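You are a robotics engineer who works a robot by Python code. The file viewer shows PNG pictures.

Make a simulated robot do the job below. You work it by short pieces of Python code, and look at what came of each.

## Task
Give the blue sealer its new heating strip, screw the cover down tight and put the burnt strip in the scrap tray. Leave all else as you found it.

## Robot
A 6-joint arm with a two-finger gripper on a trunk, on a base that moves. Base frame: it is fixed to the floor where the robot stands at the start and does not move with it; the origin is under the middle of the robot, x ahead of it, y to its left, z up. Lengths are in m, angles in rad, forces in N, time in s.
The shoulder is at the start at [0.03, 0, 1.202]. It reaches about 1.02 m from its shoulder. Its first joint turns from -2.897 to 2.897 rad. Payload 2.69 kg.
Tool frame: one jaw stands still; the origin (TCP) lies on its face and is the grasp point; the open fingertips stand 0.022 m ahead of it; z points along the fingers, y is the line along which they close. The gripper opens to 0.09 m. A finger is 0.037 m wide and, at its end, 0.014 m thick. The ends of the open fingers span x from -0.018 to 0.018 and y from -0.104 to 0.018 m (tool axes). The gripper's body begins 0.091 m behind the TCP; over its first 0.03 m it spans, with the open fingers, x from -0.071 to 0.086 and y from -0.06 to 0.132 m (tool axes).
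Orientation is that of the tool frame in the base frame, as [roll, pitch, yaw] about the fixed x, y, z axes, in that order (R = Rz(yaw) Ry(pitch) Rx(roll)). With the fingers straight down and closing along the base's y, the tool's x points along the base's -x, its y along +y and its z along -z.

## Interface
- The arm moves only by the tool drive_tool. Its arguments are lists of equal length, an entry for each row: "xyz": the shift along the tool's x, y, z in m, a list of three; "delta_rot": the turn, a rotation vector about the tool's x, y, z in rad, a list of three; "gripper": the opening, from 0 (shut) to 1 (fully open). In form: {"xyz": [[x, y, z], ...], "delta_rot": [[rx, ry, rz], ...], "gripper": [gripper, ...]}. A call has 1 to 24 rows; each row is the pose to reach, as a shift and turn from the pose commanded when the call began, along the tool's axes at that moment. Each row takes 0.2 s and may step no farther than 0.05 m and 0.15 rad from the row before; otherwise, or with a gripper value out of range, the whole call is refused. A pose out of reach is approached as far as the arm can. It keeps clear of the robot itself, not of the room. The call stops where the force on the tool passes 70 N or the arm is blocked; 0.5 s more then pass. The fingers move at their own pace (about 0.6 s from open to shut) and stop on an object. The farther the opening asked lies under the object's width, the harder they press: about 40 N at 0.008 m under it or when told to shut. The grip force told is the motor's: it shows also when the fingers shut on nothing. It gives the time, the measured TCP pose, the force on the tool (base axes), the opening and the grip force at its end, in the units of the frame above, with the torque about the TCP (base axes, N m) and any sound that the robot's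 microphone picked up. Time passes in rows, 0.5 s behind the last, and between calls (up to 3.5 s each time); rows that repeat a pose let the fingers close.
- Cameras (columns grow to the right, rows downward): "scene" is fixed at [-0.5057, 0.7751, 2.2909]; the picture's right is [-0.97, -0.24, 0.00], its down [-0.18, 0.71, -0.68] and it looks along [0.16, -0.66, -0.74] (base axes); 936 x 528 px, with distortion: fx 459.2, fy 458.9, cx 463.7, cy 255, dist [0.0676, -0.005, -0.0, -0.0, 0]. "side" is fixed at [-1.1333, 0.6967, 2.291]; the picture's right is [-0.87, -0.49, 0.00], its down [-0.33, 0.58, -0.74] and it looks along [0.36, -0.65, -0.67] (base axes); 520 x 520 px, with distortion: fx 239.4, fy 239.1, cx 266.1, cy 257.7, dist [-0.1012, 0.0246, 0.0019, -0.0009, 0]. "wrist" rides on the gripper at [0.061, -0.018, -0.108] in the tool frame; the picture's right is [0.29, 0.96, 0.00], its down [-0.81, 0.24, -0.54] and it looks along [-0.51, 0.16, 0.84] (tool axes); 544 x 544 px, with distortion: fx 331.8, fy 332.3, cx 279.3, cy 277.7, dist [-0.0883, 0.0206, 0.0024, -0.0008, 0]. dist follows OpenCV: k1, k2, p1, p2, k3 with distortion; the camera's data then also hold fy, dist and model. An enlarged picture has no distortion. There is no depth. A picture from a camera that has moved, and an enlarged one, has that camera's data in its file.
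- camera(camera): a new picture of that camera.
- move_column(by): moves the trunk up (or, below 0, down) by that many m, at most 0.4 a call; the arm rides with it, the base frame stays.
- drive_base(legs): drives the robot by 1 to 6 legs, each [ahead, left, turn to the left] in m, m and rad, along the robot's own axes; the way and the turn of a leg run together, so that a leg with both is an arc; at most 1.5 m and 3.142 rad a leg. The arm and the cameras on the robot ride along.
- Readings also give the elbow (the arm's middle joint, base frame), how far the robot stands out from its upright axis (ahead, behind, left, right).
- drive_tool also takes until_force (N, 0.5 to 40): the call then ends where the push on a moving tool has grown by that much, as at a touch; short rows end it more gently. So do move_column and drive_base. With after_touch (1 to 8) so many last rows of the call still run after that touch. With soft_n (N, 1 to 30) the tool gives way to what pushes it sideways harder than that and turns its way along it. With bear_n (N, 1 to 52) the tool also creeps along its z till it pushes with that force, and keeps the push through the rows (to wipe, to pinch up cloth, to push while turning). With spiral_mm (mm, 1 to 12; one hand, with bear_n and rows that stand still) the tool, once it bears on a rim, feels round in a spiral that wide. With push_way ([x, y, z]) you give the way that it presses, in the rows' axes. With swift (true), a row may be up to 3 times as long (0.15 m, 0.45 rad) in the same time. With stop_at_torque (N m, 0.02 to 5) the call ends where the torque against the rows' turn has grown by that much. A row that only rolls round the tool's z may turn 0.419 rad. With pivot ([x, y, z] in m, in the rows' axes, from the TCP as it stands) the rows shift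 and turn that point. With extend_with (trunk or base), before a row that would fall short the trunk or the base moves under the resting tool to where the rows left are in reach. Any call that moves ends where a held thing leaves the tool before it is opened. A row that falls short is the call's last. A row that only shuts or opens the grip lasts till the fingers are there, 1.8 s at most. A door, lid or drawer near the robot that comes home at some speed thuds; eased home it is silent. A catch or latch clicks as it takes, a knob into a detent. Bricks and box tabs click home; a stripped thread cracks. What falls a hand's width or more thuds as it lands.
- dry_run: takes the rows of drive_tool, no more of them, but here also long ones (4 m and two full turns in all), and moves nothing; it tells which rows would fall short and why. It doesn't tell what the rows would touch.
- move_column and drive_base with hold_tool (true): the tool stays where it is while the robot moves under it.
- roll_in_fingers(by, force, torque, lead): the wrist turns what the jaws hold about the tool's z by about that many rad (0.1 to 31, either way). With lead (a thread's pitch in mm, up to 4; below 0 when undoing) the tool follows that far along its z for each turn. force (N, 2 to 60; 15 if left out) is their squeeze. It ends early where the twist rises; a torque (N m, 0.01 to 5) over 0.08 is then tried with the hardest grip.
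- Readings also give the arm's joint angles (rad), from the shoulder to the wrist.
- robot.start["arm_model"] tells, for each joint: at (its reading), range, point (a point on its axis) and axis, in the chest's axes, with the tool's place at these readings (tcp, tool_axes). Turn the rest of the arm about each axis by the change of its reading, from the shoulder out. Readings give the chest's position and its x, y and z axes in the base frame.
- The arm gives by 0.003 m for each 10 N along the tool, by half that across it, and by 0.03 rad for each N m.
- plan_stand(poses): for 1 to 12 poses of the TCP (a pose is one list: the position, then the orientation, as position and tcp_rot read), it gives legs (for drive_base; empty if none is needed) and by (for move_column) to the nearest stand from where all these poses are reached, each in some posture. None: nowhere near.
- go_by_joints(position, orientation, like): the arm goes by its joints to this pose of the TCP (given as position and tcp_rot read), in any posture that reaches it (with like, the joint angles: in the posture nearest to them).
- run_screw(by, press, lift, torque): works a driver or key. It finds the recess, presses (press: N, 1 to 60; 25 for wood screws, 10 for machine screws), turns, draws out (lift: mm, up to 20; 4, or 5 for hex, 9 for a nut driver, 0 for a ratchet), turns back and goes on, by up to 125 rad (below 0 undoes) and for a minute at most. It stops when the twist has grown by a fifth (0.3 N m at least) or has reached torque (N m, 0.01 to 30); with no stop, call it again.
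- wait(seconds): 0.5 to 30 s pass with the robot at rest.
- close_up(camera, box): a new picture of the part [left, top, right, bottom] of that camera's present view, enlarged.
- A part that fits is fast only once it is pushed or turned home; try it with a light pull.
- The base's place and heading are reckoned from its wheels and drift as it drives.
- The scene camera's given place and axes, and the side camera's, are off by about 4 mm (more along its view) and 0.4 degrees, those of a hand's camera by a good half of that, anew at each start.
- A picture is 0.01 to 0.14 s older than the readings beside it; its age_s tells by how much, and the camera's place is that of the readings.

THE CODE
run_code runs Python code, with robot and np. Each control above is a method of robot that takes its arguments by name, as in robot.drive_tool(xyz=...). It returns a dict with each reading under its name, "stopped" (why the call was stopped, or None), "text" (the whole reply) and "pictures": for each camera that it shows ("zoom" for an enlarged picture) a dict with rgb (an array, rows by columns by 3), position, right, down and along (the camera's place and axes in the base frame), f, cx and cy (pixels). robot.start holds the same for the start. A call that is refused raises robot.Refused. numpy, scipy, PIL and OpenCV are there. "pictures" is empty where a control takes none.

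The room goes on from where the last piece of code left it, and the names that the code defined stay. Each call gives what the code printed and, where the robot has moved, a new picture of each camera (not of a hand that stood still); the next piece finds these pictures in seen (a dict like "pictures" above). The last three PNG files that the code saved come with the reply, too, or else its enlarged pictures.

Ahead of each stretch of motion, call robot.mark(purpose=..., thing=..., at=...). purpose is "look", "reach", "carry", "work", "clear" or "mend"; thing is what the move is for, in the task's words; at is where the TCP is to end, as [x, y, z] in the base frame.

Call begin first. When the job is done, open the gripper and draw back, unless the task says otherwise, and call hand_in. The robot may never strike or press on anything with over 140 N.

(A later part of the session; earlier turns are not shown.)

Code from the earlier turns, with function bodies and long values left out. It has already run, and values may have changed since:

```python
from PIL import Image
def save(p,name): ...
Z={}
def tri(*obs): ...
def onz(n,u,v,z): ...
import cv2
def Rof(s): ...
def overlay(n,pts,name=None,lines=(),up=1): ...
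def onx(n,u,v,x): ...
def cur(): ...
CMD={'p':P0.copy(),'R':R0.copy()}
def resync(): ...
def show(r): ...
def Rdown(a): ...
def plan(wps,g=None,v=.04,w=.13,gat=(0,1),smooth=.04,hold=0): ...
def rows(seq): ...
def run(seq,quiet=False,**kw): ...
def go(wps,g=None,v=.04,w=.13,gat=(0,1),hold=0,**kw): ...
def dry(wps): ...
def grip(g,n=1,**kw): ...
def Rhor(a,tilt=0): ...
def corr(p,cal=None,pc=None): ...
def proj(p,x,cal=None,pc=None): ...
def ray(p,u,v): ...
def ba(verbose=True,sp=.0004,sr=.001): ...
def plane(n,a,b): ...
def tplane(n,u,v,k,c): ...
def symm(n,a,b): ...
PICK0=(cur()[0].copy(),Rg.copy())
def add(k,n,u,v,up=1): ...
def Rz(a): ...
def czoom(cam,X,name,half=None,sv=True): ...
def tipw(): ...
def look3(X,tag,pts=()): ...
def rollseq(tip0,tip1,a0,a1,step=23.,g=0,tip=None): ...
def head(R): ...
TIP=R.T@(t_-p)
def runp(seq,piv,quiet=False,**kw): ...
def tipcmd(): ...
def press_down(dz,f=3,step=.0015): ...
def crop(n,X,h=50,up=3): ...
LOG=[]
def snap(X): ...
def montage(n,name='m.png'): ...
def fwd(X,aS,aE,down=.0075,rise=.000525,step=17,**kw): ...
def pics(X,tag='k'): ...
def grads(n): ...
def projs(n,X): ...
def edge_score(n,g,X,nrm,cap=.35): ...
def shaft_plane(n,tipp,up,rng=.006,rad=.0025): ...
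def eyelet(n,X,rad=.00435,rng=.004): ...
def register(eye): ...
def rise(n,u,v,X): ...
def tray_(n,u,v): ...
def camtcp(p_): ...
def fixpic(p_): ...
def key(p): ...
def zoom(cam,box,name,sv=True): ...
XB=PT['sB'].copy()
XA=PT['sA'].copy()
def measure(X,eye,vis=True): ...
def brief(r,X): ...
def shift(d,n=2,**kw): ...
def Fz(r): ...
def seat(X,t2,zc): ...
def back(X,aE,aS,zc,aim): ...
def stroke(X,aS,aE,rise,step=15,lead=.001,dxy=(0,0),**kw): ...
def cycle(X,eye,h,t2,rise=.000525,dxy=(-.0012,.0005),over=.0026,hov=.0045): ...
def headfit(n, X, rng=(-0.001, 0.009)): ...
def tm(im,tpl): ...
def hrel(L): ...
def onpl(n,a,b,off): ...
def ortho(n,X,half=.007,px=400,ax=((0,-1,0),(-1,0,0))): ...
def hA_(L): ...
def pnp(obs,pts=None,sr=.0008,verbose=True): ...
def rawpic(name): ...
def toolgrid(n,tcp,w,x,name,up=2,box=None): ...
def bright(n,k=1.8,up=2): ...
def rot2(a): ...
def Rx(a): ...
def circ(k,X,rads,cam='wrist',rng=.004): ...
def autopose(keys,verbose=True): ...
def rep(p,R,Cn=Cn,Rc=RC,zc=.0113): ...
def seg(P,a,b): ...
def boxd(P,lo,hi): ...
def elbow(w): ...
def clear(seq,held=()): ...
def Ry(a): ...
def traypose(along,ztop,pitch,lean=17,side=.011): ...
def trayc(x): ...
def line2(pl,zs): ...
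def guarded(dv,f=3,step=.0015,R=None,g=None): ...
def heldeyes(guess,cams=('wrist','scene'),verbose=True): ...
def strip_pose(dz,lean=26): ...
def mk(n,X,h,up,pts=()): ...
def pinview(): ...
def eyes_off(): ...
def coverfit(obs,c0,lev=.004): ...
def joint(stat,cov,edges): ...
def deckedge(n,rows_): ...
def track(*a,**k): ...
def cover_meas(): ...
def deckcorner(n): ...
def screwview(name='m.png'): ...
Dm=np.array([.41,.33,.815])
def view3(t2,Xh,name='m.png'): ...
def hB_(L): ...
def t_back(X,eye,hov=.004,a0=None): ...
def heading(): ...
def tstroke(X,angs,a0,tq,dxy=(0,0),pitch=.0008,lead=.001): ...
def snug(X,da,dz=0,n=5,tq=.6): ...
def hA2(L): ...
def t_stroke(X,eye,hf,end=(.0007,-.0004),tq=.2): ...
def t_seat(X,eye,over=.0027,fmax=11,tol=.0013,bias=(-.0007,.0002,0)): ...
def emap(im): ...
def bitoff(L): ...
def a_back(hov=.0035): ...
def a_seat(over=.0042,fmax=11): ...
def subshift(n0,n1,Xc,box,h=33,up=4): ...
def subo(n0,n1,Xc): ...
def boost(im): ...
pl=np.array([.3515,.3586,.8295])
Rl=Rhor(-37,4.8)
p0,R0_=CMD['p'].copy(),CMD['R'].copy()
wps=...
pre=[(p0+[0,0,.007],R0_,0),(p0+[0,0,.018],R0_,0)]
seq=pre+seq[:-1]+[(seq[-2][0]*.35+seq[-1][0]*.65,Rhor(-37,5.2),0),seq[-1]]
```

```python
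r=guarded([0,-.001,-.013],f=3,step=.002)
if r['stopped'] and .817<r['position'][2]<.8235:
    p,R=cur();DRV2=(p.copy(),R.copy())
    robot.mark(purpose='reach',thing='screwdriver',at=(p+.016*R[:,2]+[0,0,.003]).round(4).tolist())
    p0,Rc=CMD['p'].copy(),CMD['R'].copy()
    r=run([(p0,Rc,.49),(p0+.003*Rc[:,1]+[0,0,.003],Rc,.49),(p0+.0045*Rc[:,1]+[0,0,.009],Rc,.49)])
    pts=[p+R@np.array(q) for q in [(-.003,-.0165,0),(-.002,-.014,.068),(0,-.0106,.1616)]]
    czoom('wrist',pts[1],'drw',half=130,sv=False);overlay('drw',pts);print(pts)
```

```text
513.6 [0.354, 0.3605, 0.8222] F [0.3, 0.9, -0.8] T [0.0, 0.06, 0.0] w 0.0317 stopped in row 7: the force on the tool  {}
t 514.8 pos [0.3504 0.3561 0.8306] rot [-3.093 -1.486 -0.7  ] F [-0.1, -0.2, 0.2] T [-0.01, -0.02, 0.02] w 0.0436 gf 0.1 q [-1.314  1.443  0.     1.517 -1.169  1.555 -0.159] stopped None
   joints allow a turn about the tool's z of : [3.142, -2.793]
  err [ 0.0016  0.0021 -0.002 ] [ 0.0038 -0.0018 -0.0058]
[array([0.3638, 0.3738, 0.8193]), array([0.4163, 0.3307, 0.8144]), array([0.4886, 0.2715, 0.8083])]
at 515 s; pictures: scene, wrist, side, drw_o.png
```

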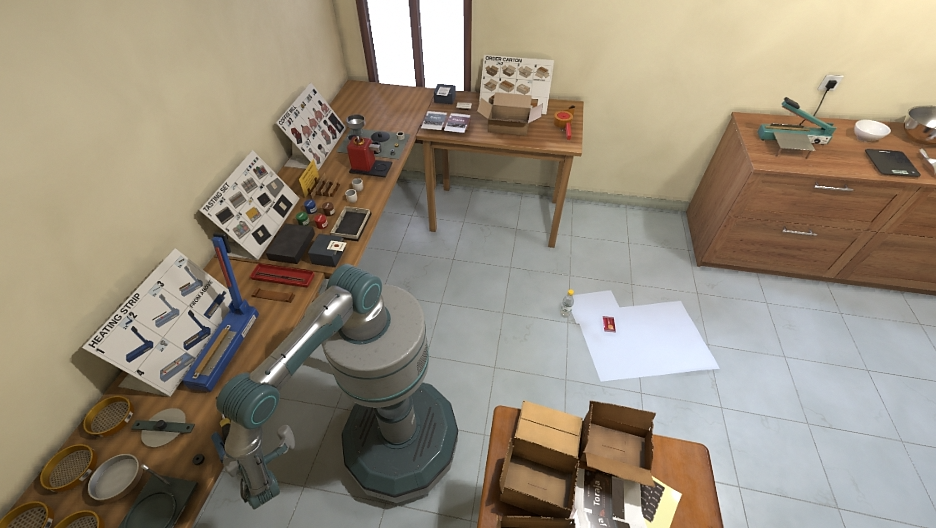

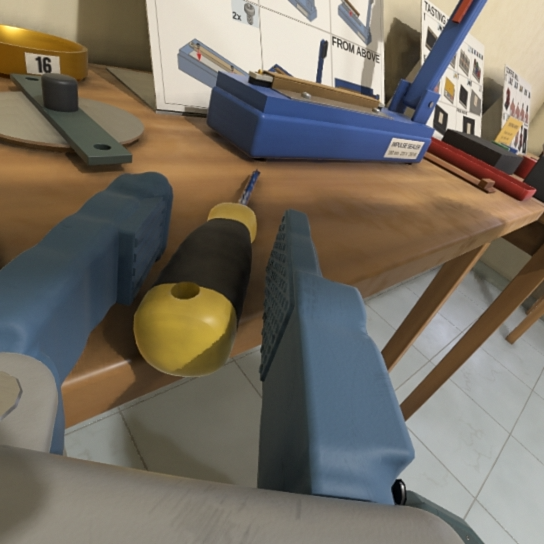

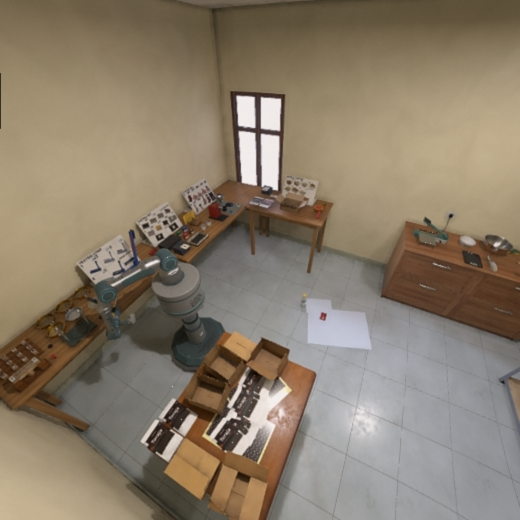

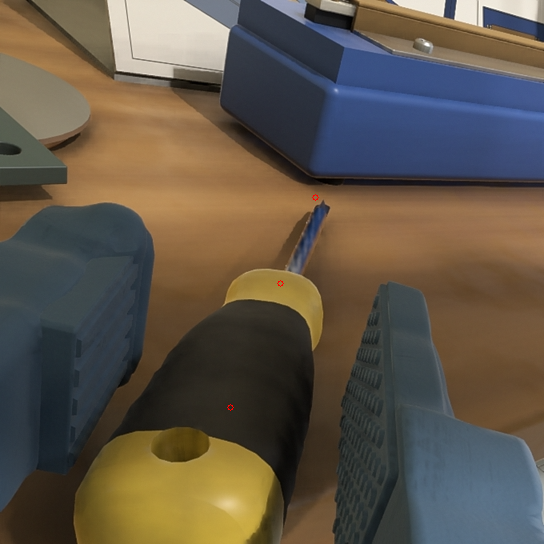

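```python
Rg=Rdown(-41.5);pg=np.array([.3647,.3523,.8232]);off=.004*Rg[:,1]
wps=[(np.array([.356,.3585,.842])+off,Rhor(-40,28)),(pg+off+[-.002,.002,.019],Rhor(-41.5,62)),(pg+off+[0,0,.009],Rg)]
r=go(wps)
pts=[np.array(q) for q in [(.376,.365,.8172),(.415,.3305,.8135),(.486,.268,.8075)]]
czoom('wrist',pts[0],'drw',half=170,sv=False);overlay('drw',pts)
czoom('side',Dm,'drd',half=22,sv=False);overlay('drd',pts)
```

```text
t 517.8 pos [0.3647 0.3517 0.8299] rot [-3.136 -0.003 -0.726] F [0.0, -0.1, -0.2] T [0.01, -0.01, 0.01] w 0.0436 gf 0.1 q [-0.813  0.906  0.     1.969 -0.009  0.26  -1.593] stopped None
   joints allow a turn about the tool's z of : [4.538, -1.396]
  err [ 0.0027  0.0024 -0.0023] [ 0.0022 -0.006  -0.0017]
at 518 s; pictures: scene, wrist, side, drw_o.png, drd_o.png
```

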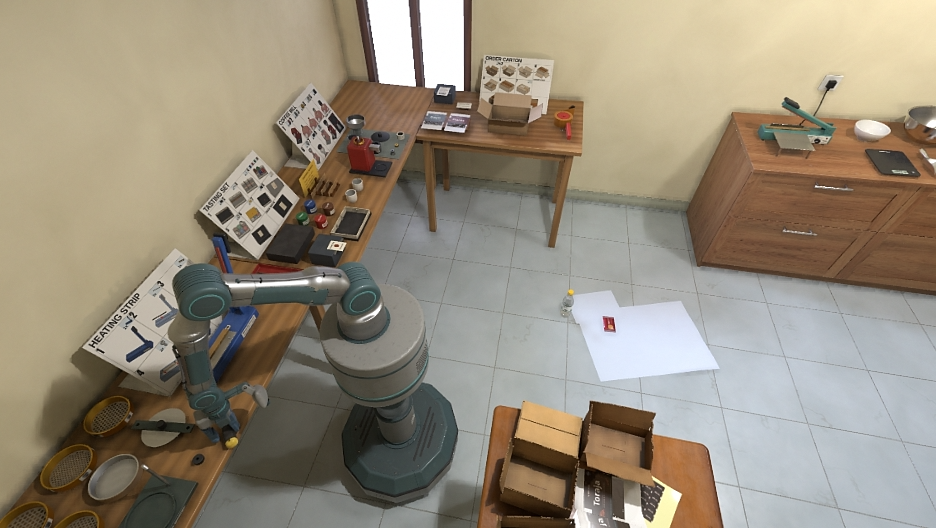

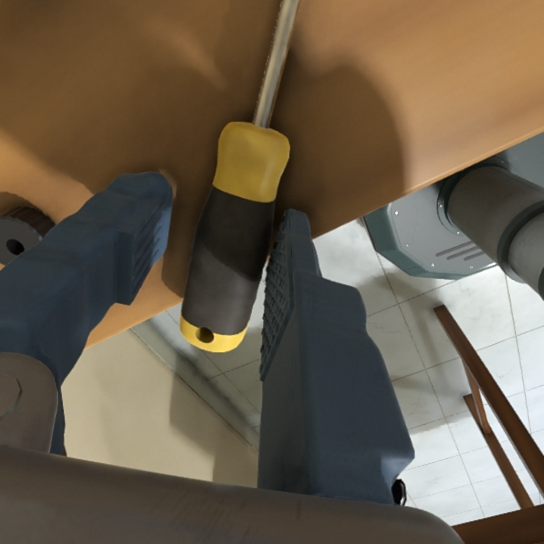

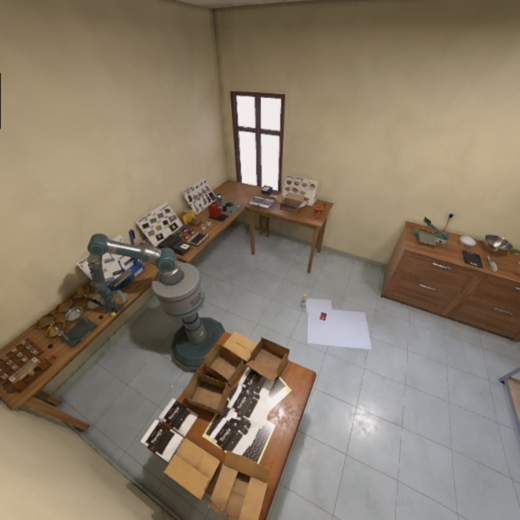

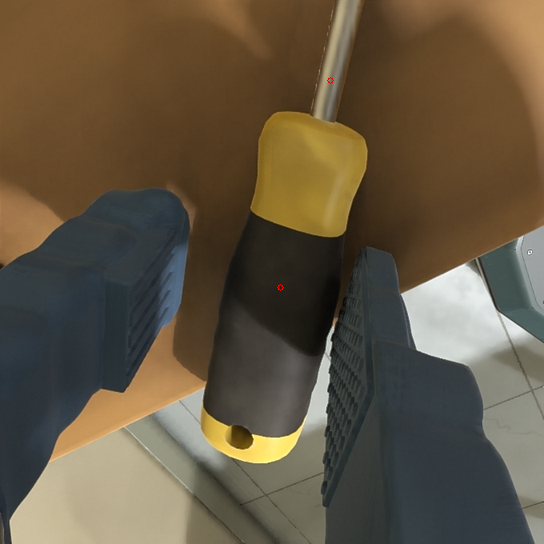

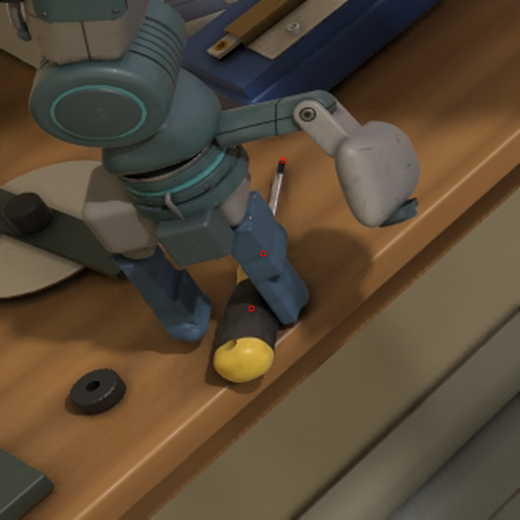

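```python
p0=CMD['p'].copy();d=np.array([0,0,-.0064])+.0003*Rg[:,1]
r=run([(p0+d*.6,Rg,.49),(p0+d,Rg,.44),(p0+d,Rg,.24)])
if .029<r['gripper_width']<.035 and abs(r['ft_force'][2])<10:
    e=cur()[0]-CMD['p'];tg=PICK0[0]+[-.0015,0,0]-e;p0=CMD['p'].copy()
    robot.mark(purpose='carry',thing='screwdriver',at=(PICK0[0]+[-.0015,0,0]).round(4).tolist())
    wps=[(p0+[.003,0,.016],Rg),((p0+tg)/2+[0,0,.022],Rdown(-64)),(tg+[-.003,0,.015],Rdown(-82.8)),(tg+[0,0,.007],Rdown(-82.8))]
    r=go(wps,v=.016,w=.13)
    czoom('scene',PICK0[0]+[.03,-.04,0],'dr3',half=45,sv=False);overlay('dr3',[np.array([.491,.367,.81])])
```

```text
t 519.0 pos [0.3643 0.3516 0.8229] rot [-3.138 -0.002 -0.726] F [-0.4, 0.8, 1.8] T [0.02, 0.01, 0.02] w 0.0317 gf 39.8 q [-0.813  0.923  0.     1.962 -0.003  0.253 -1.599] stopped None
   joints allow a turn about the tool's z of : [4.538, -1.396]
  err [ 0.0024  0.0025 -0.0029] [ 0.0014 -0.0039 -0.0017]
t 521.2 pos [0.4236 0.3509 0.8307] rot [-3.134  0.    -1.444] F [-0.5, 0.1, -0.7] T [0.02, 0.05, -0.01] w 0.0317 gf 39.2 q [-0.73   0.948  0.     1.829 -0.009  0.356 -0.96 ] stopped None
   joints allow a turn about the tool's z of : [3.84, -1.92]
  err [ 0.0002  0.0009 -0.0018] [ 0.001  -0.0075  0.0011]
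at 521 s; pictures: scene, wrist, side, dr3_o.png
```

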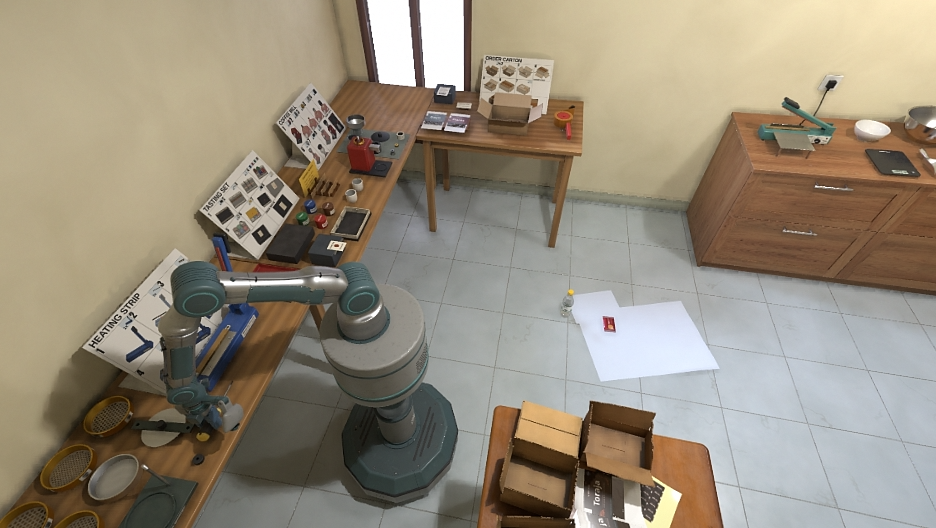

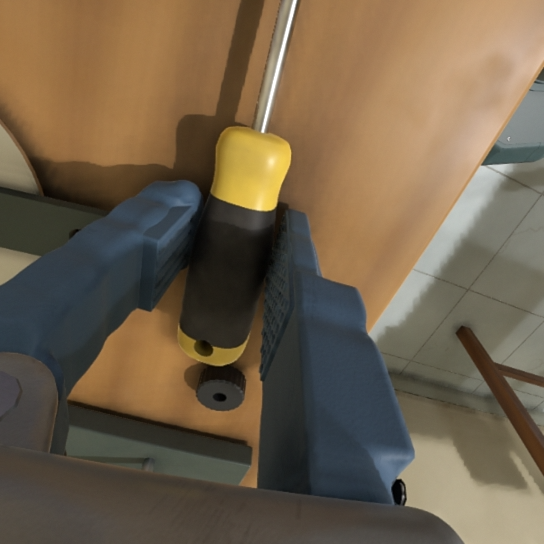

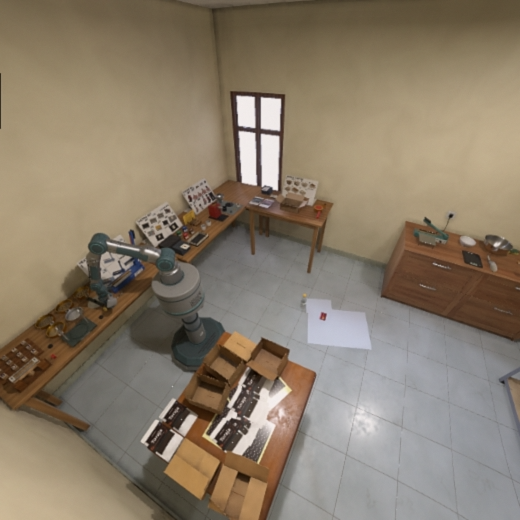

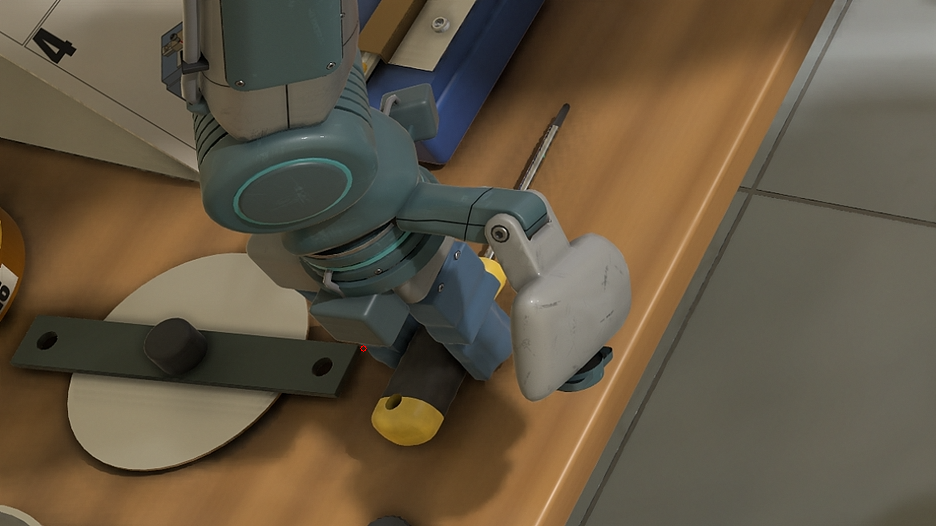

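```python
r=guarded([.001,.001,-.0125],f=3,step=.002)
if r['position'][2]<.8245:
    p0,Rc=CMD['p'].copy(),CMD['R'].copy();y=Rc[:,1]
    end=p0+[-.04,0,.17]
    robot.mark(purpose='clear',thing='screwdriver',at=end.round(4).tolist())
    seq=[(p0,Rc,.44),(p0+.002*y+[0,0,.005],Rc,.44),(p0+.003*y+[0,0,.02],Rc,.44),(p0+.004*y+[0,0,.05],Rc,.44),(p0+[-.012,0,.085],Rc,.44),(p0+[-.024,0,.12],Rc,1),(p0+[-.034,0,.15],Rc,1),(end,Rc,1)]
    r=run(seq)
    czoom('scene',np.array([.5,.2,.83]),'e1',half=70,sv=False);czoom('scene',np.array([.45,-.3,.82]),'e2',half=45,sv=False)
    Image.fromarray(Z['e1']['rgb']).save('a.png');Image.fromarray(Z['e2']['rgb']).save('b.png')
    now=robot.camera(camera='scene')['pictures']['scene']['rgb'];old=robot.start['pictures']['scene']['rgb']
    Image.fromarray(cv2.resize(np.hstack([old[140:528,0:420],now[140:528,0:420]]),None,fx=2,fy=2,interpolation=cv2.INTER_CUBIC)).save('c.png')
```

```text
522.9 [0.4249, 0.3513, 0.8227] F [-0.9, 0.3, 0.1] T [0.02, -0.02, -0.01] w 0.0317 stopped in row 6: the force on the tool  {}
t 525.2 pos [0.3876 0.3536 0.9932] rot [-3.138  0.001 -1.453] F [-0.2, 0.2, -0.2] T [-0.02, 0.04, 0.02] w 0.0898 gf 0.0 q [-0.78   0.578  0.     1.965  0.002  0.595 -0.909] stopped None
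   joints allow a turn about the tool's z of : [3.84, -2.094]
  err [ 0.0032  0.0026 -0.0013] [ 0.0014 -0.0034 -0.0079]
at 525 s; pictures: scene, wrist, side, a.png, b.png, c.png
```

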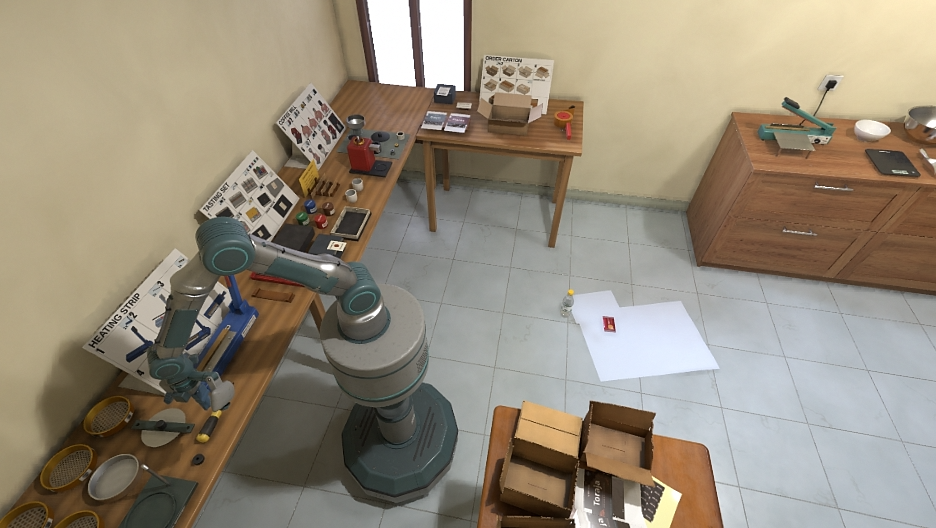

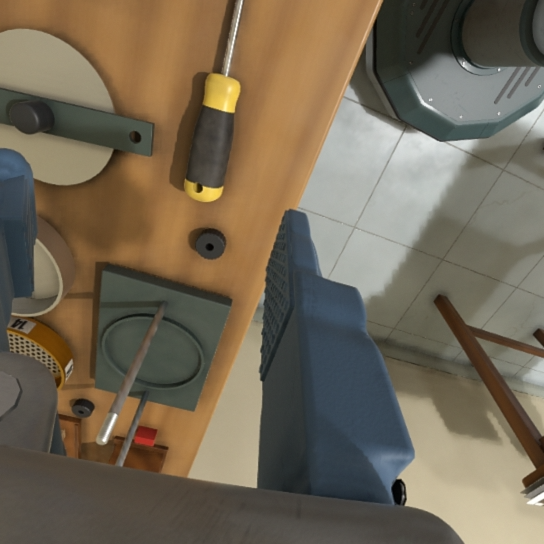

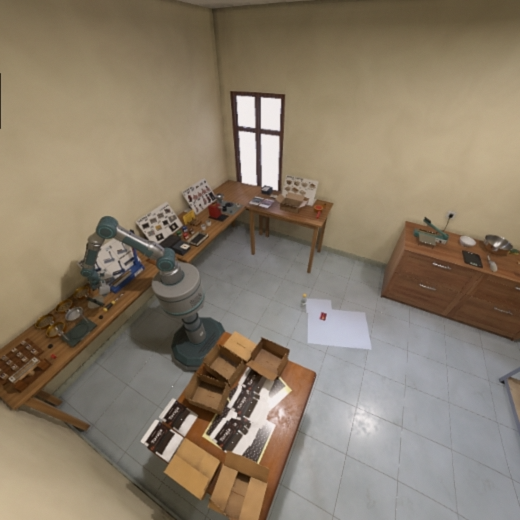

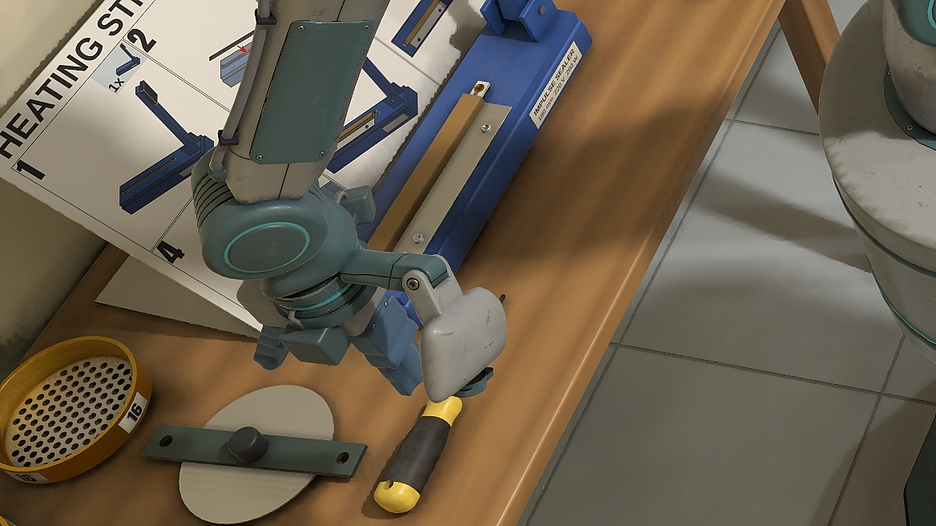

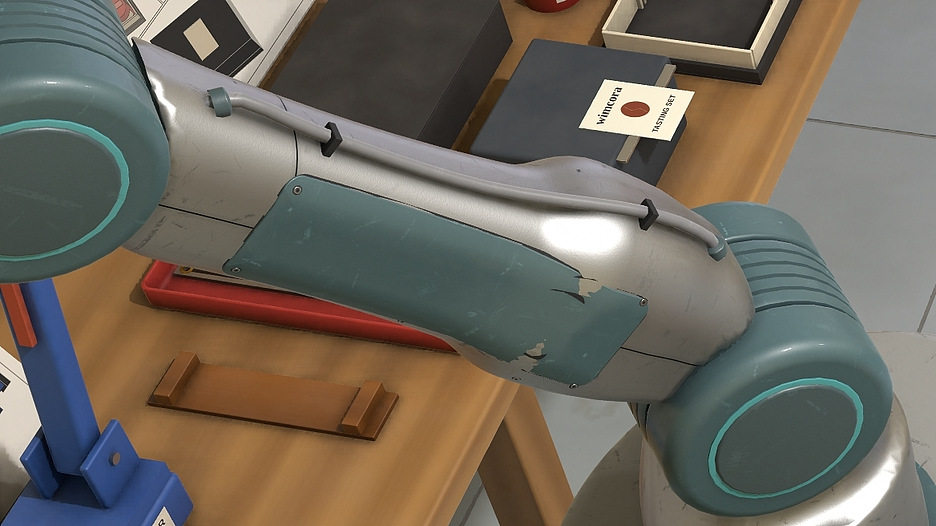

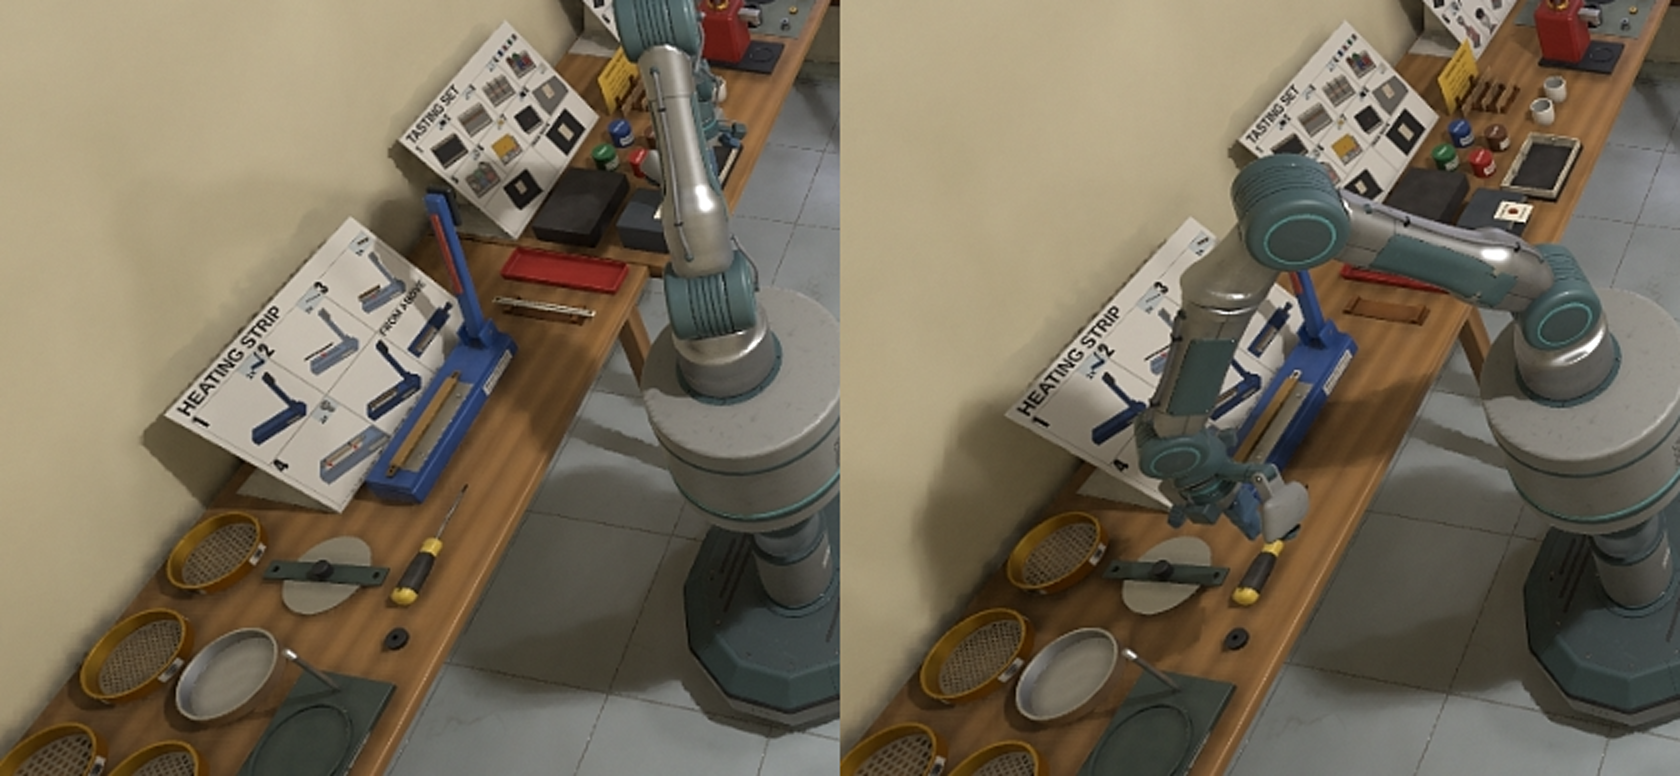

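```python
czoom('side',np.array([.47,-.25,.81]),'e3',half=18,sv=False);czoom('side',np.array([.55,.1,.9]),'e4',half=34,sv=False)
Image.fromarray(np.hstack([Z['e3']['rgb'],Z['e4']['rgb']])).save('a.png')
```

```text
at 525 s; pictures: a.png
```

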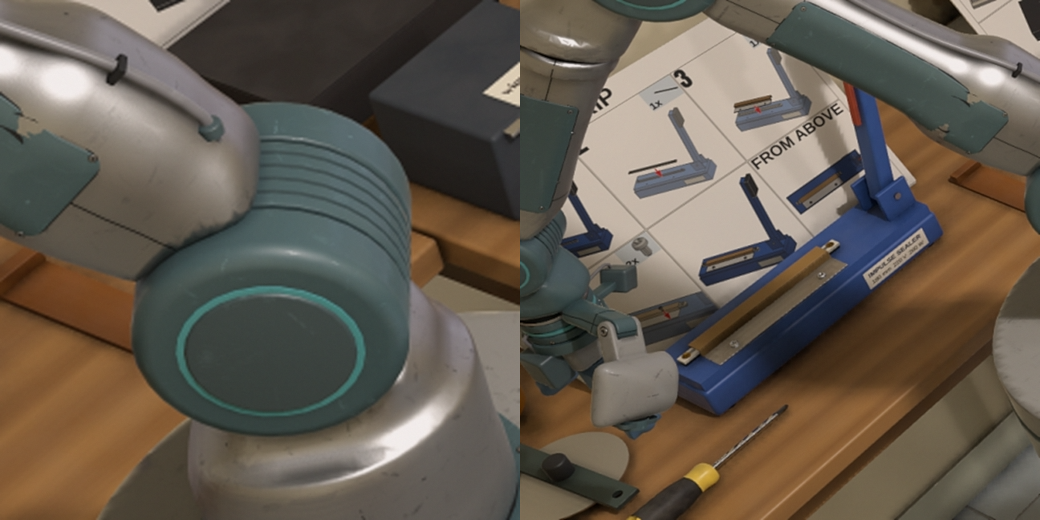

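Request:
hand_in()

```text
Handed in.
```

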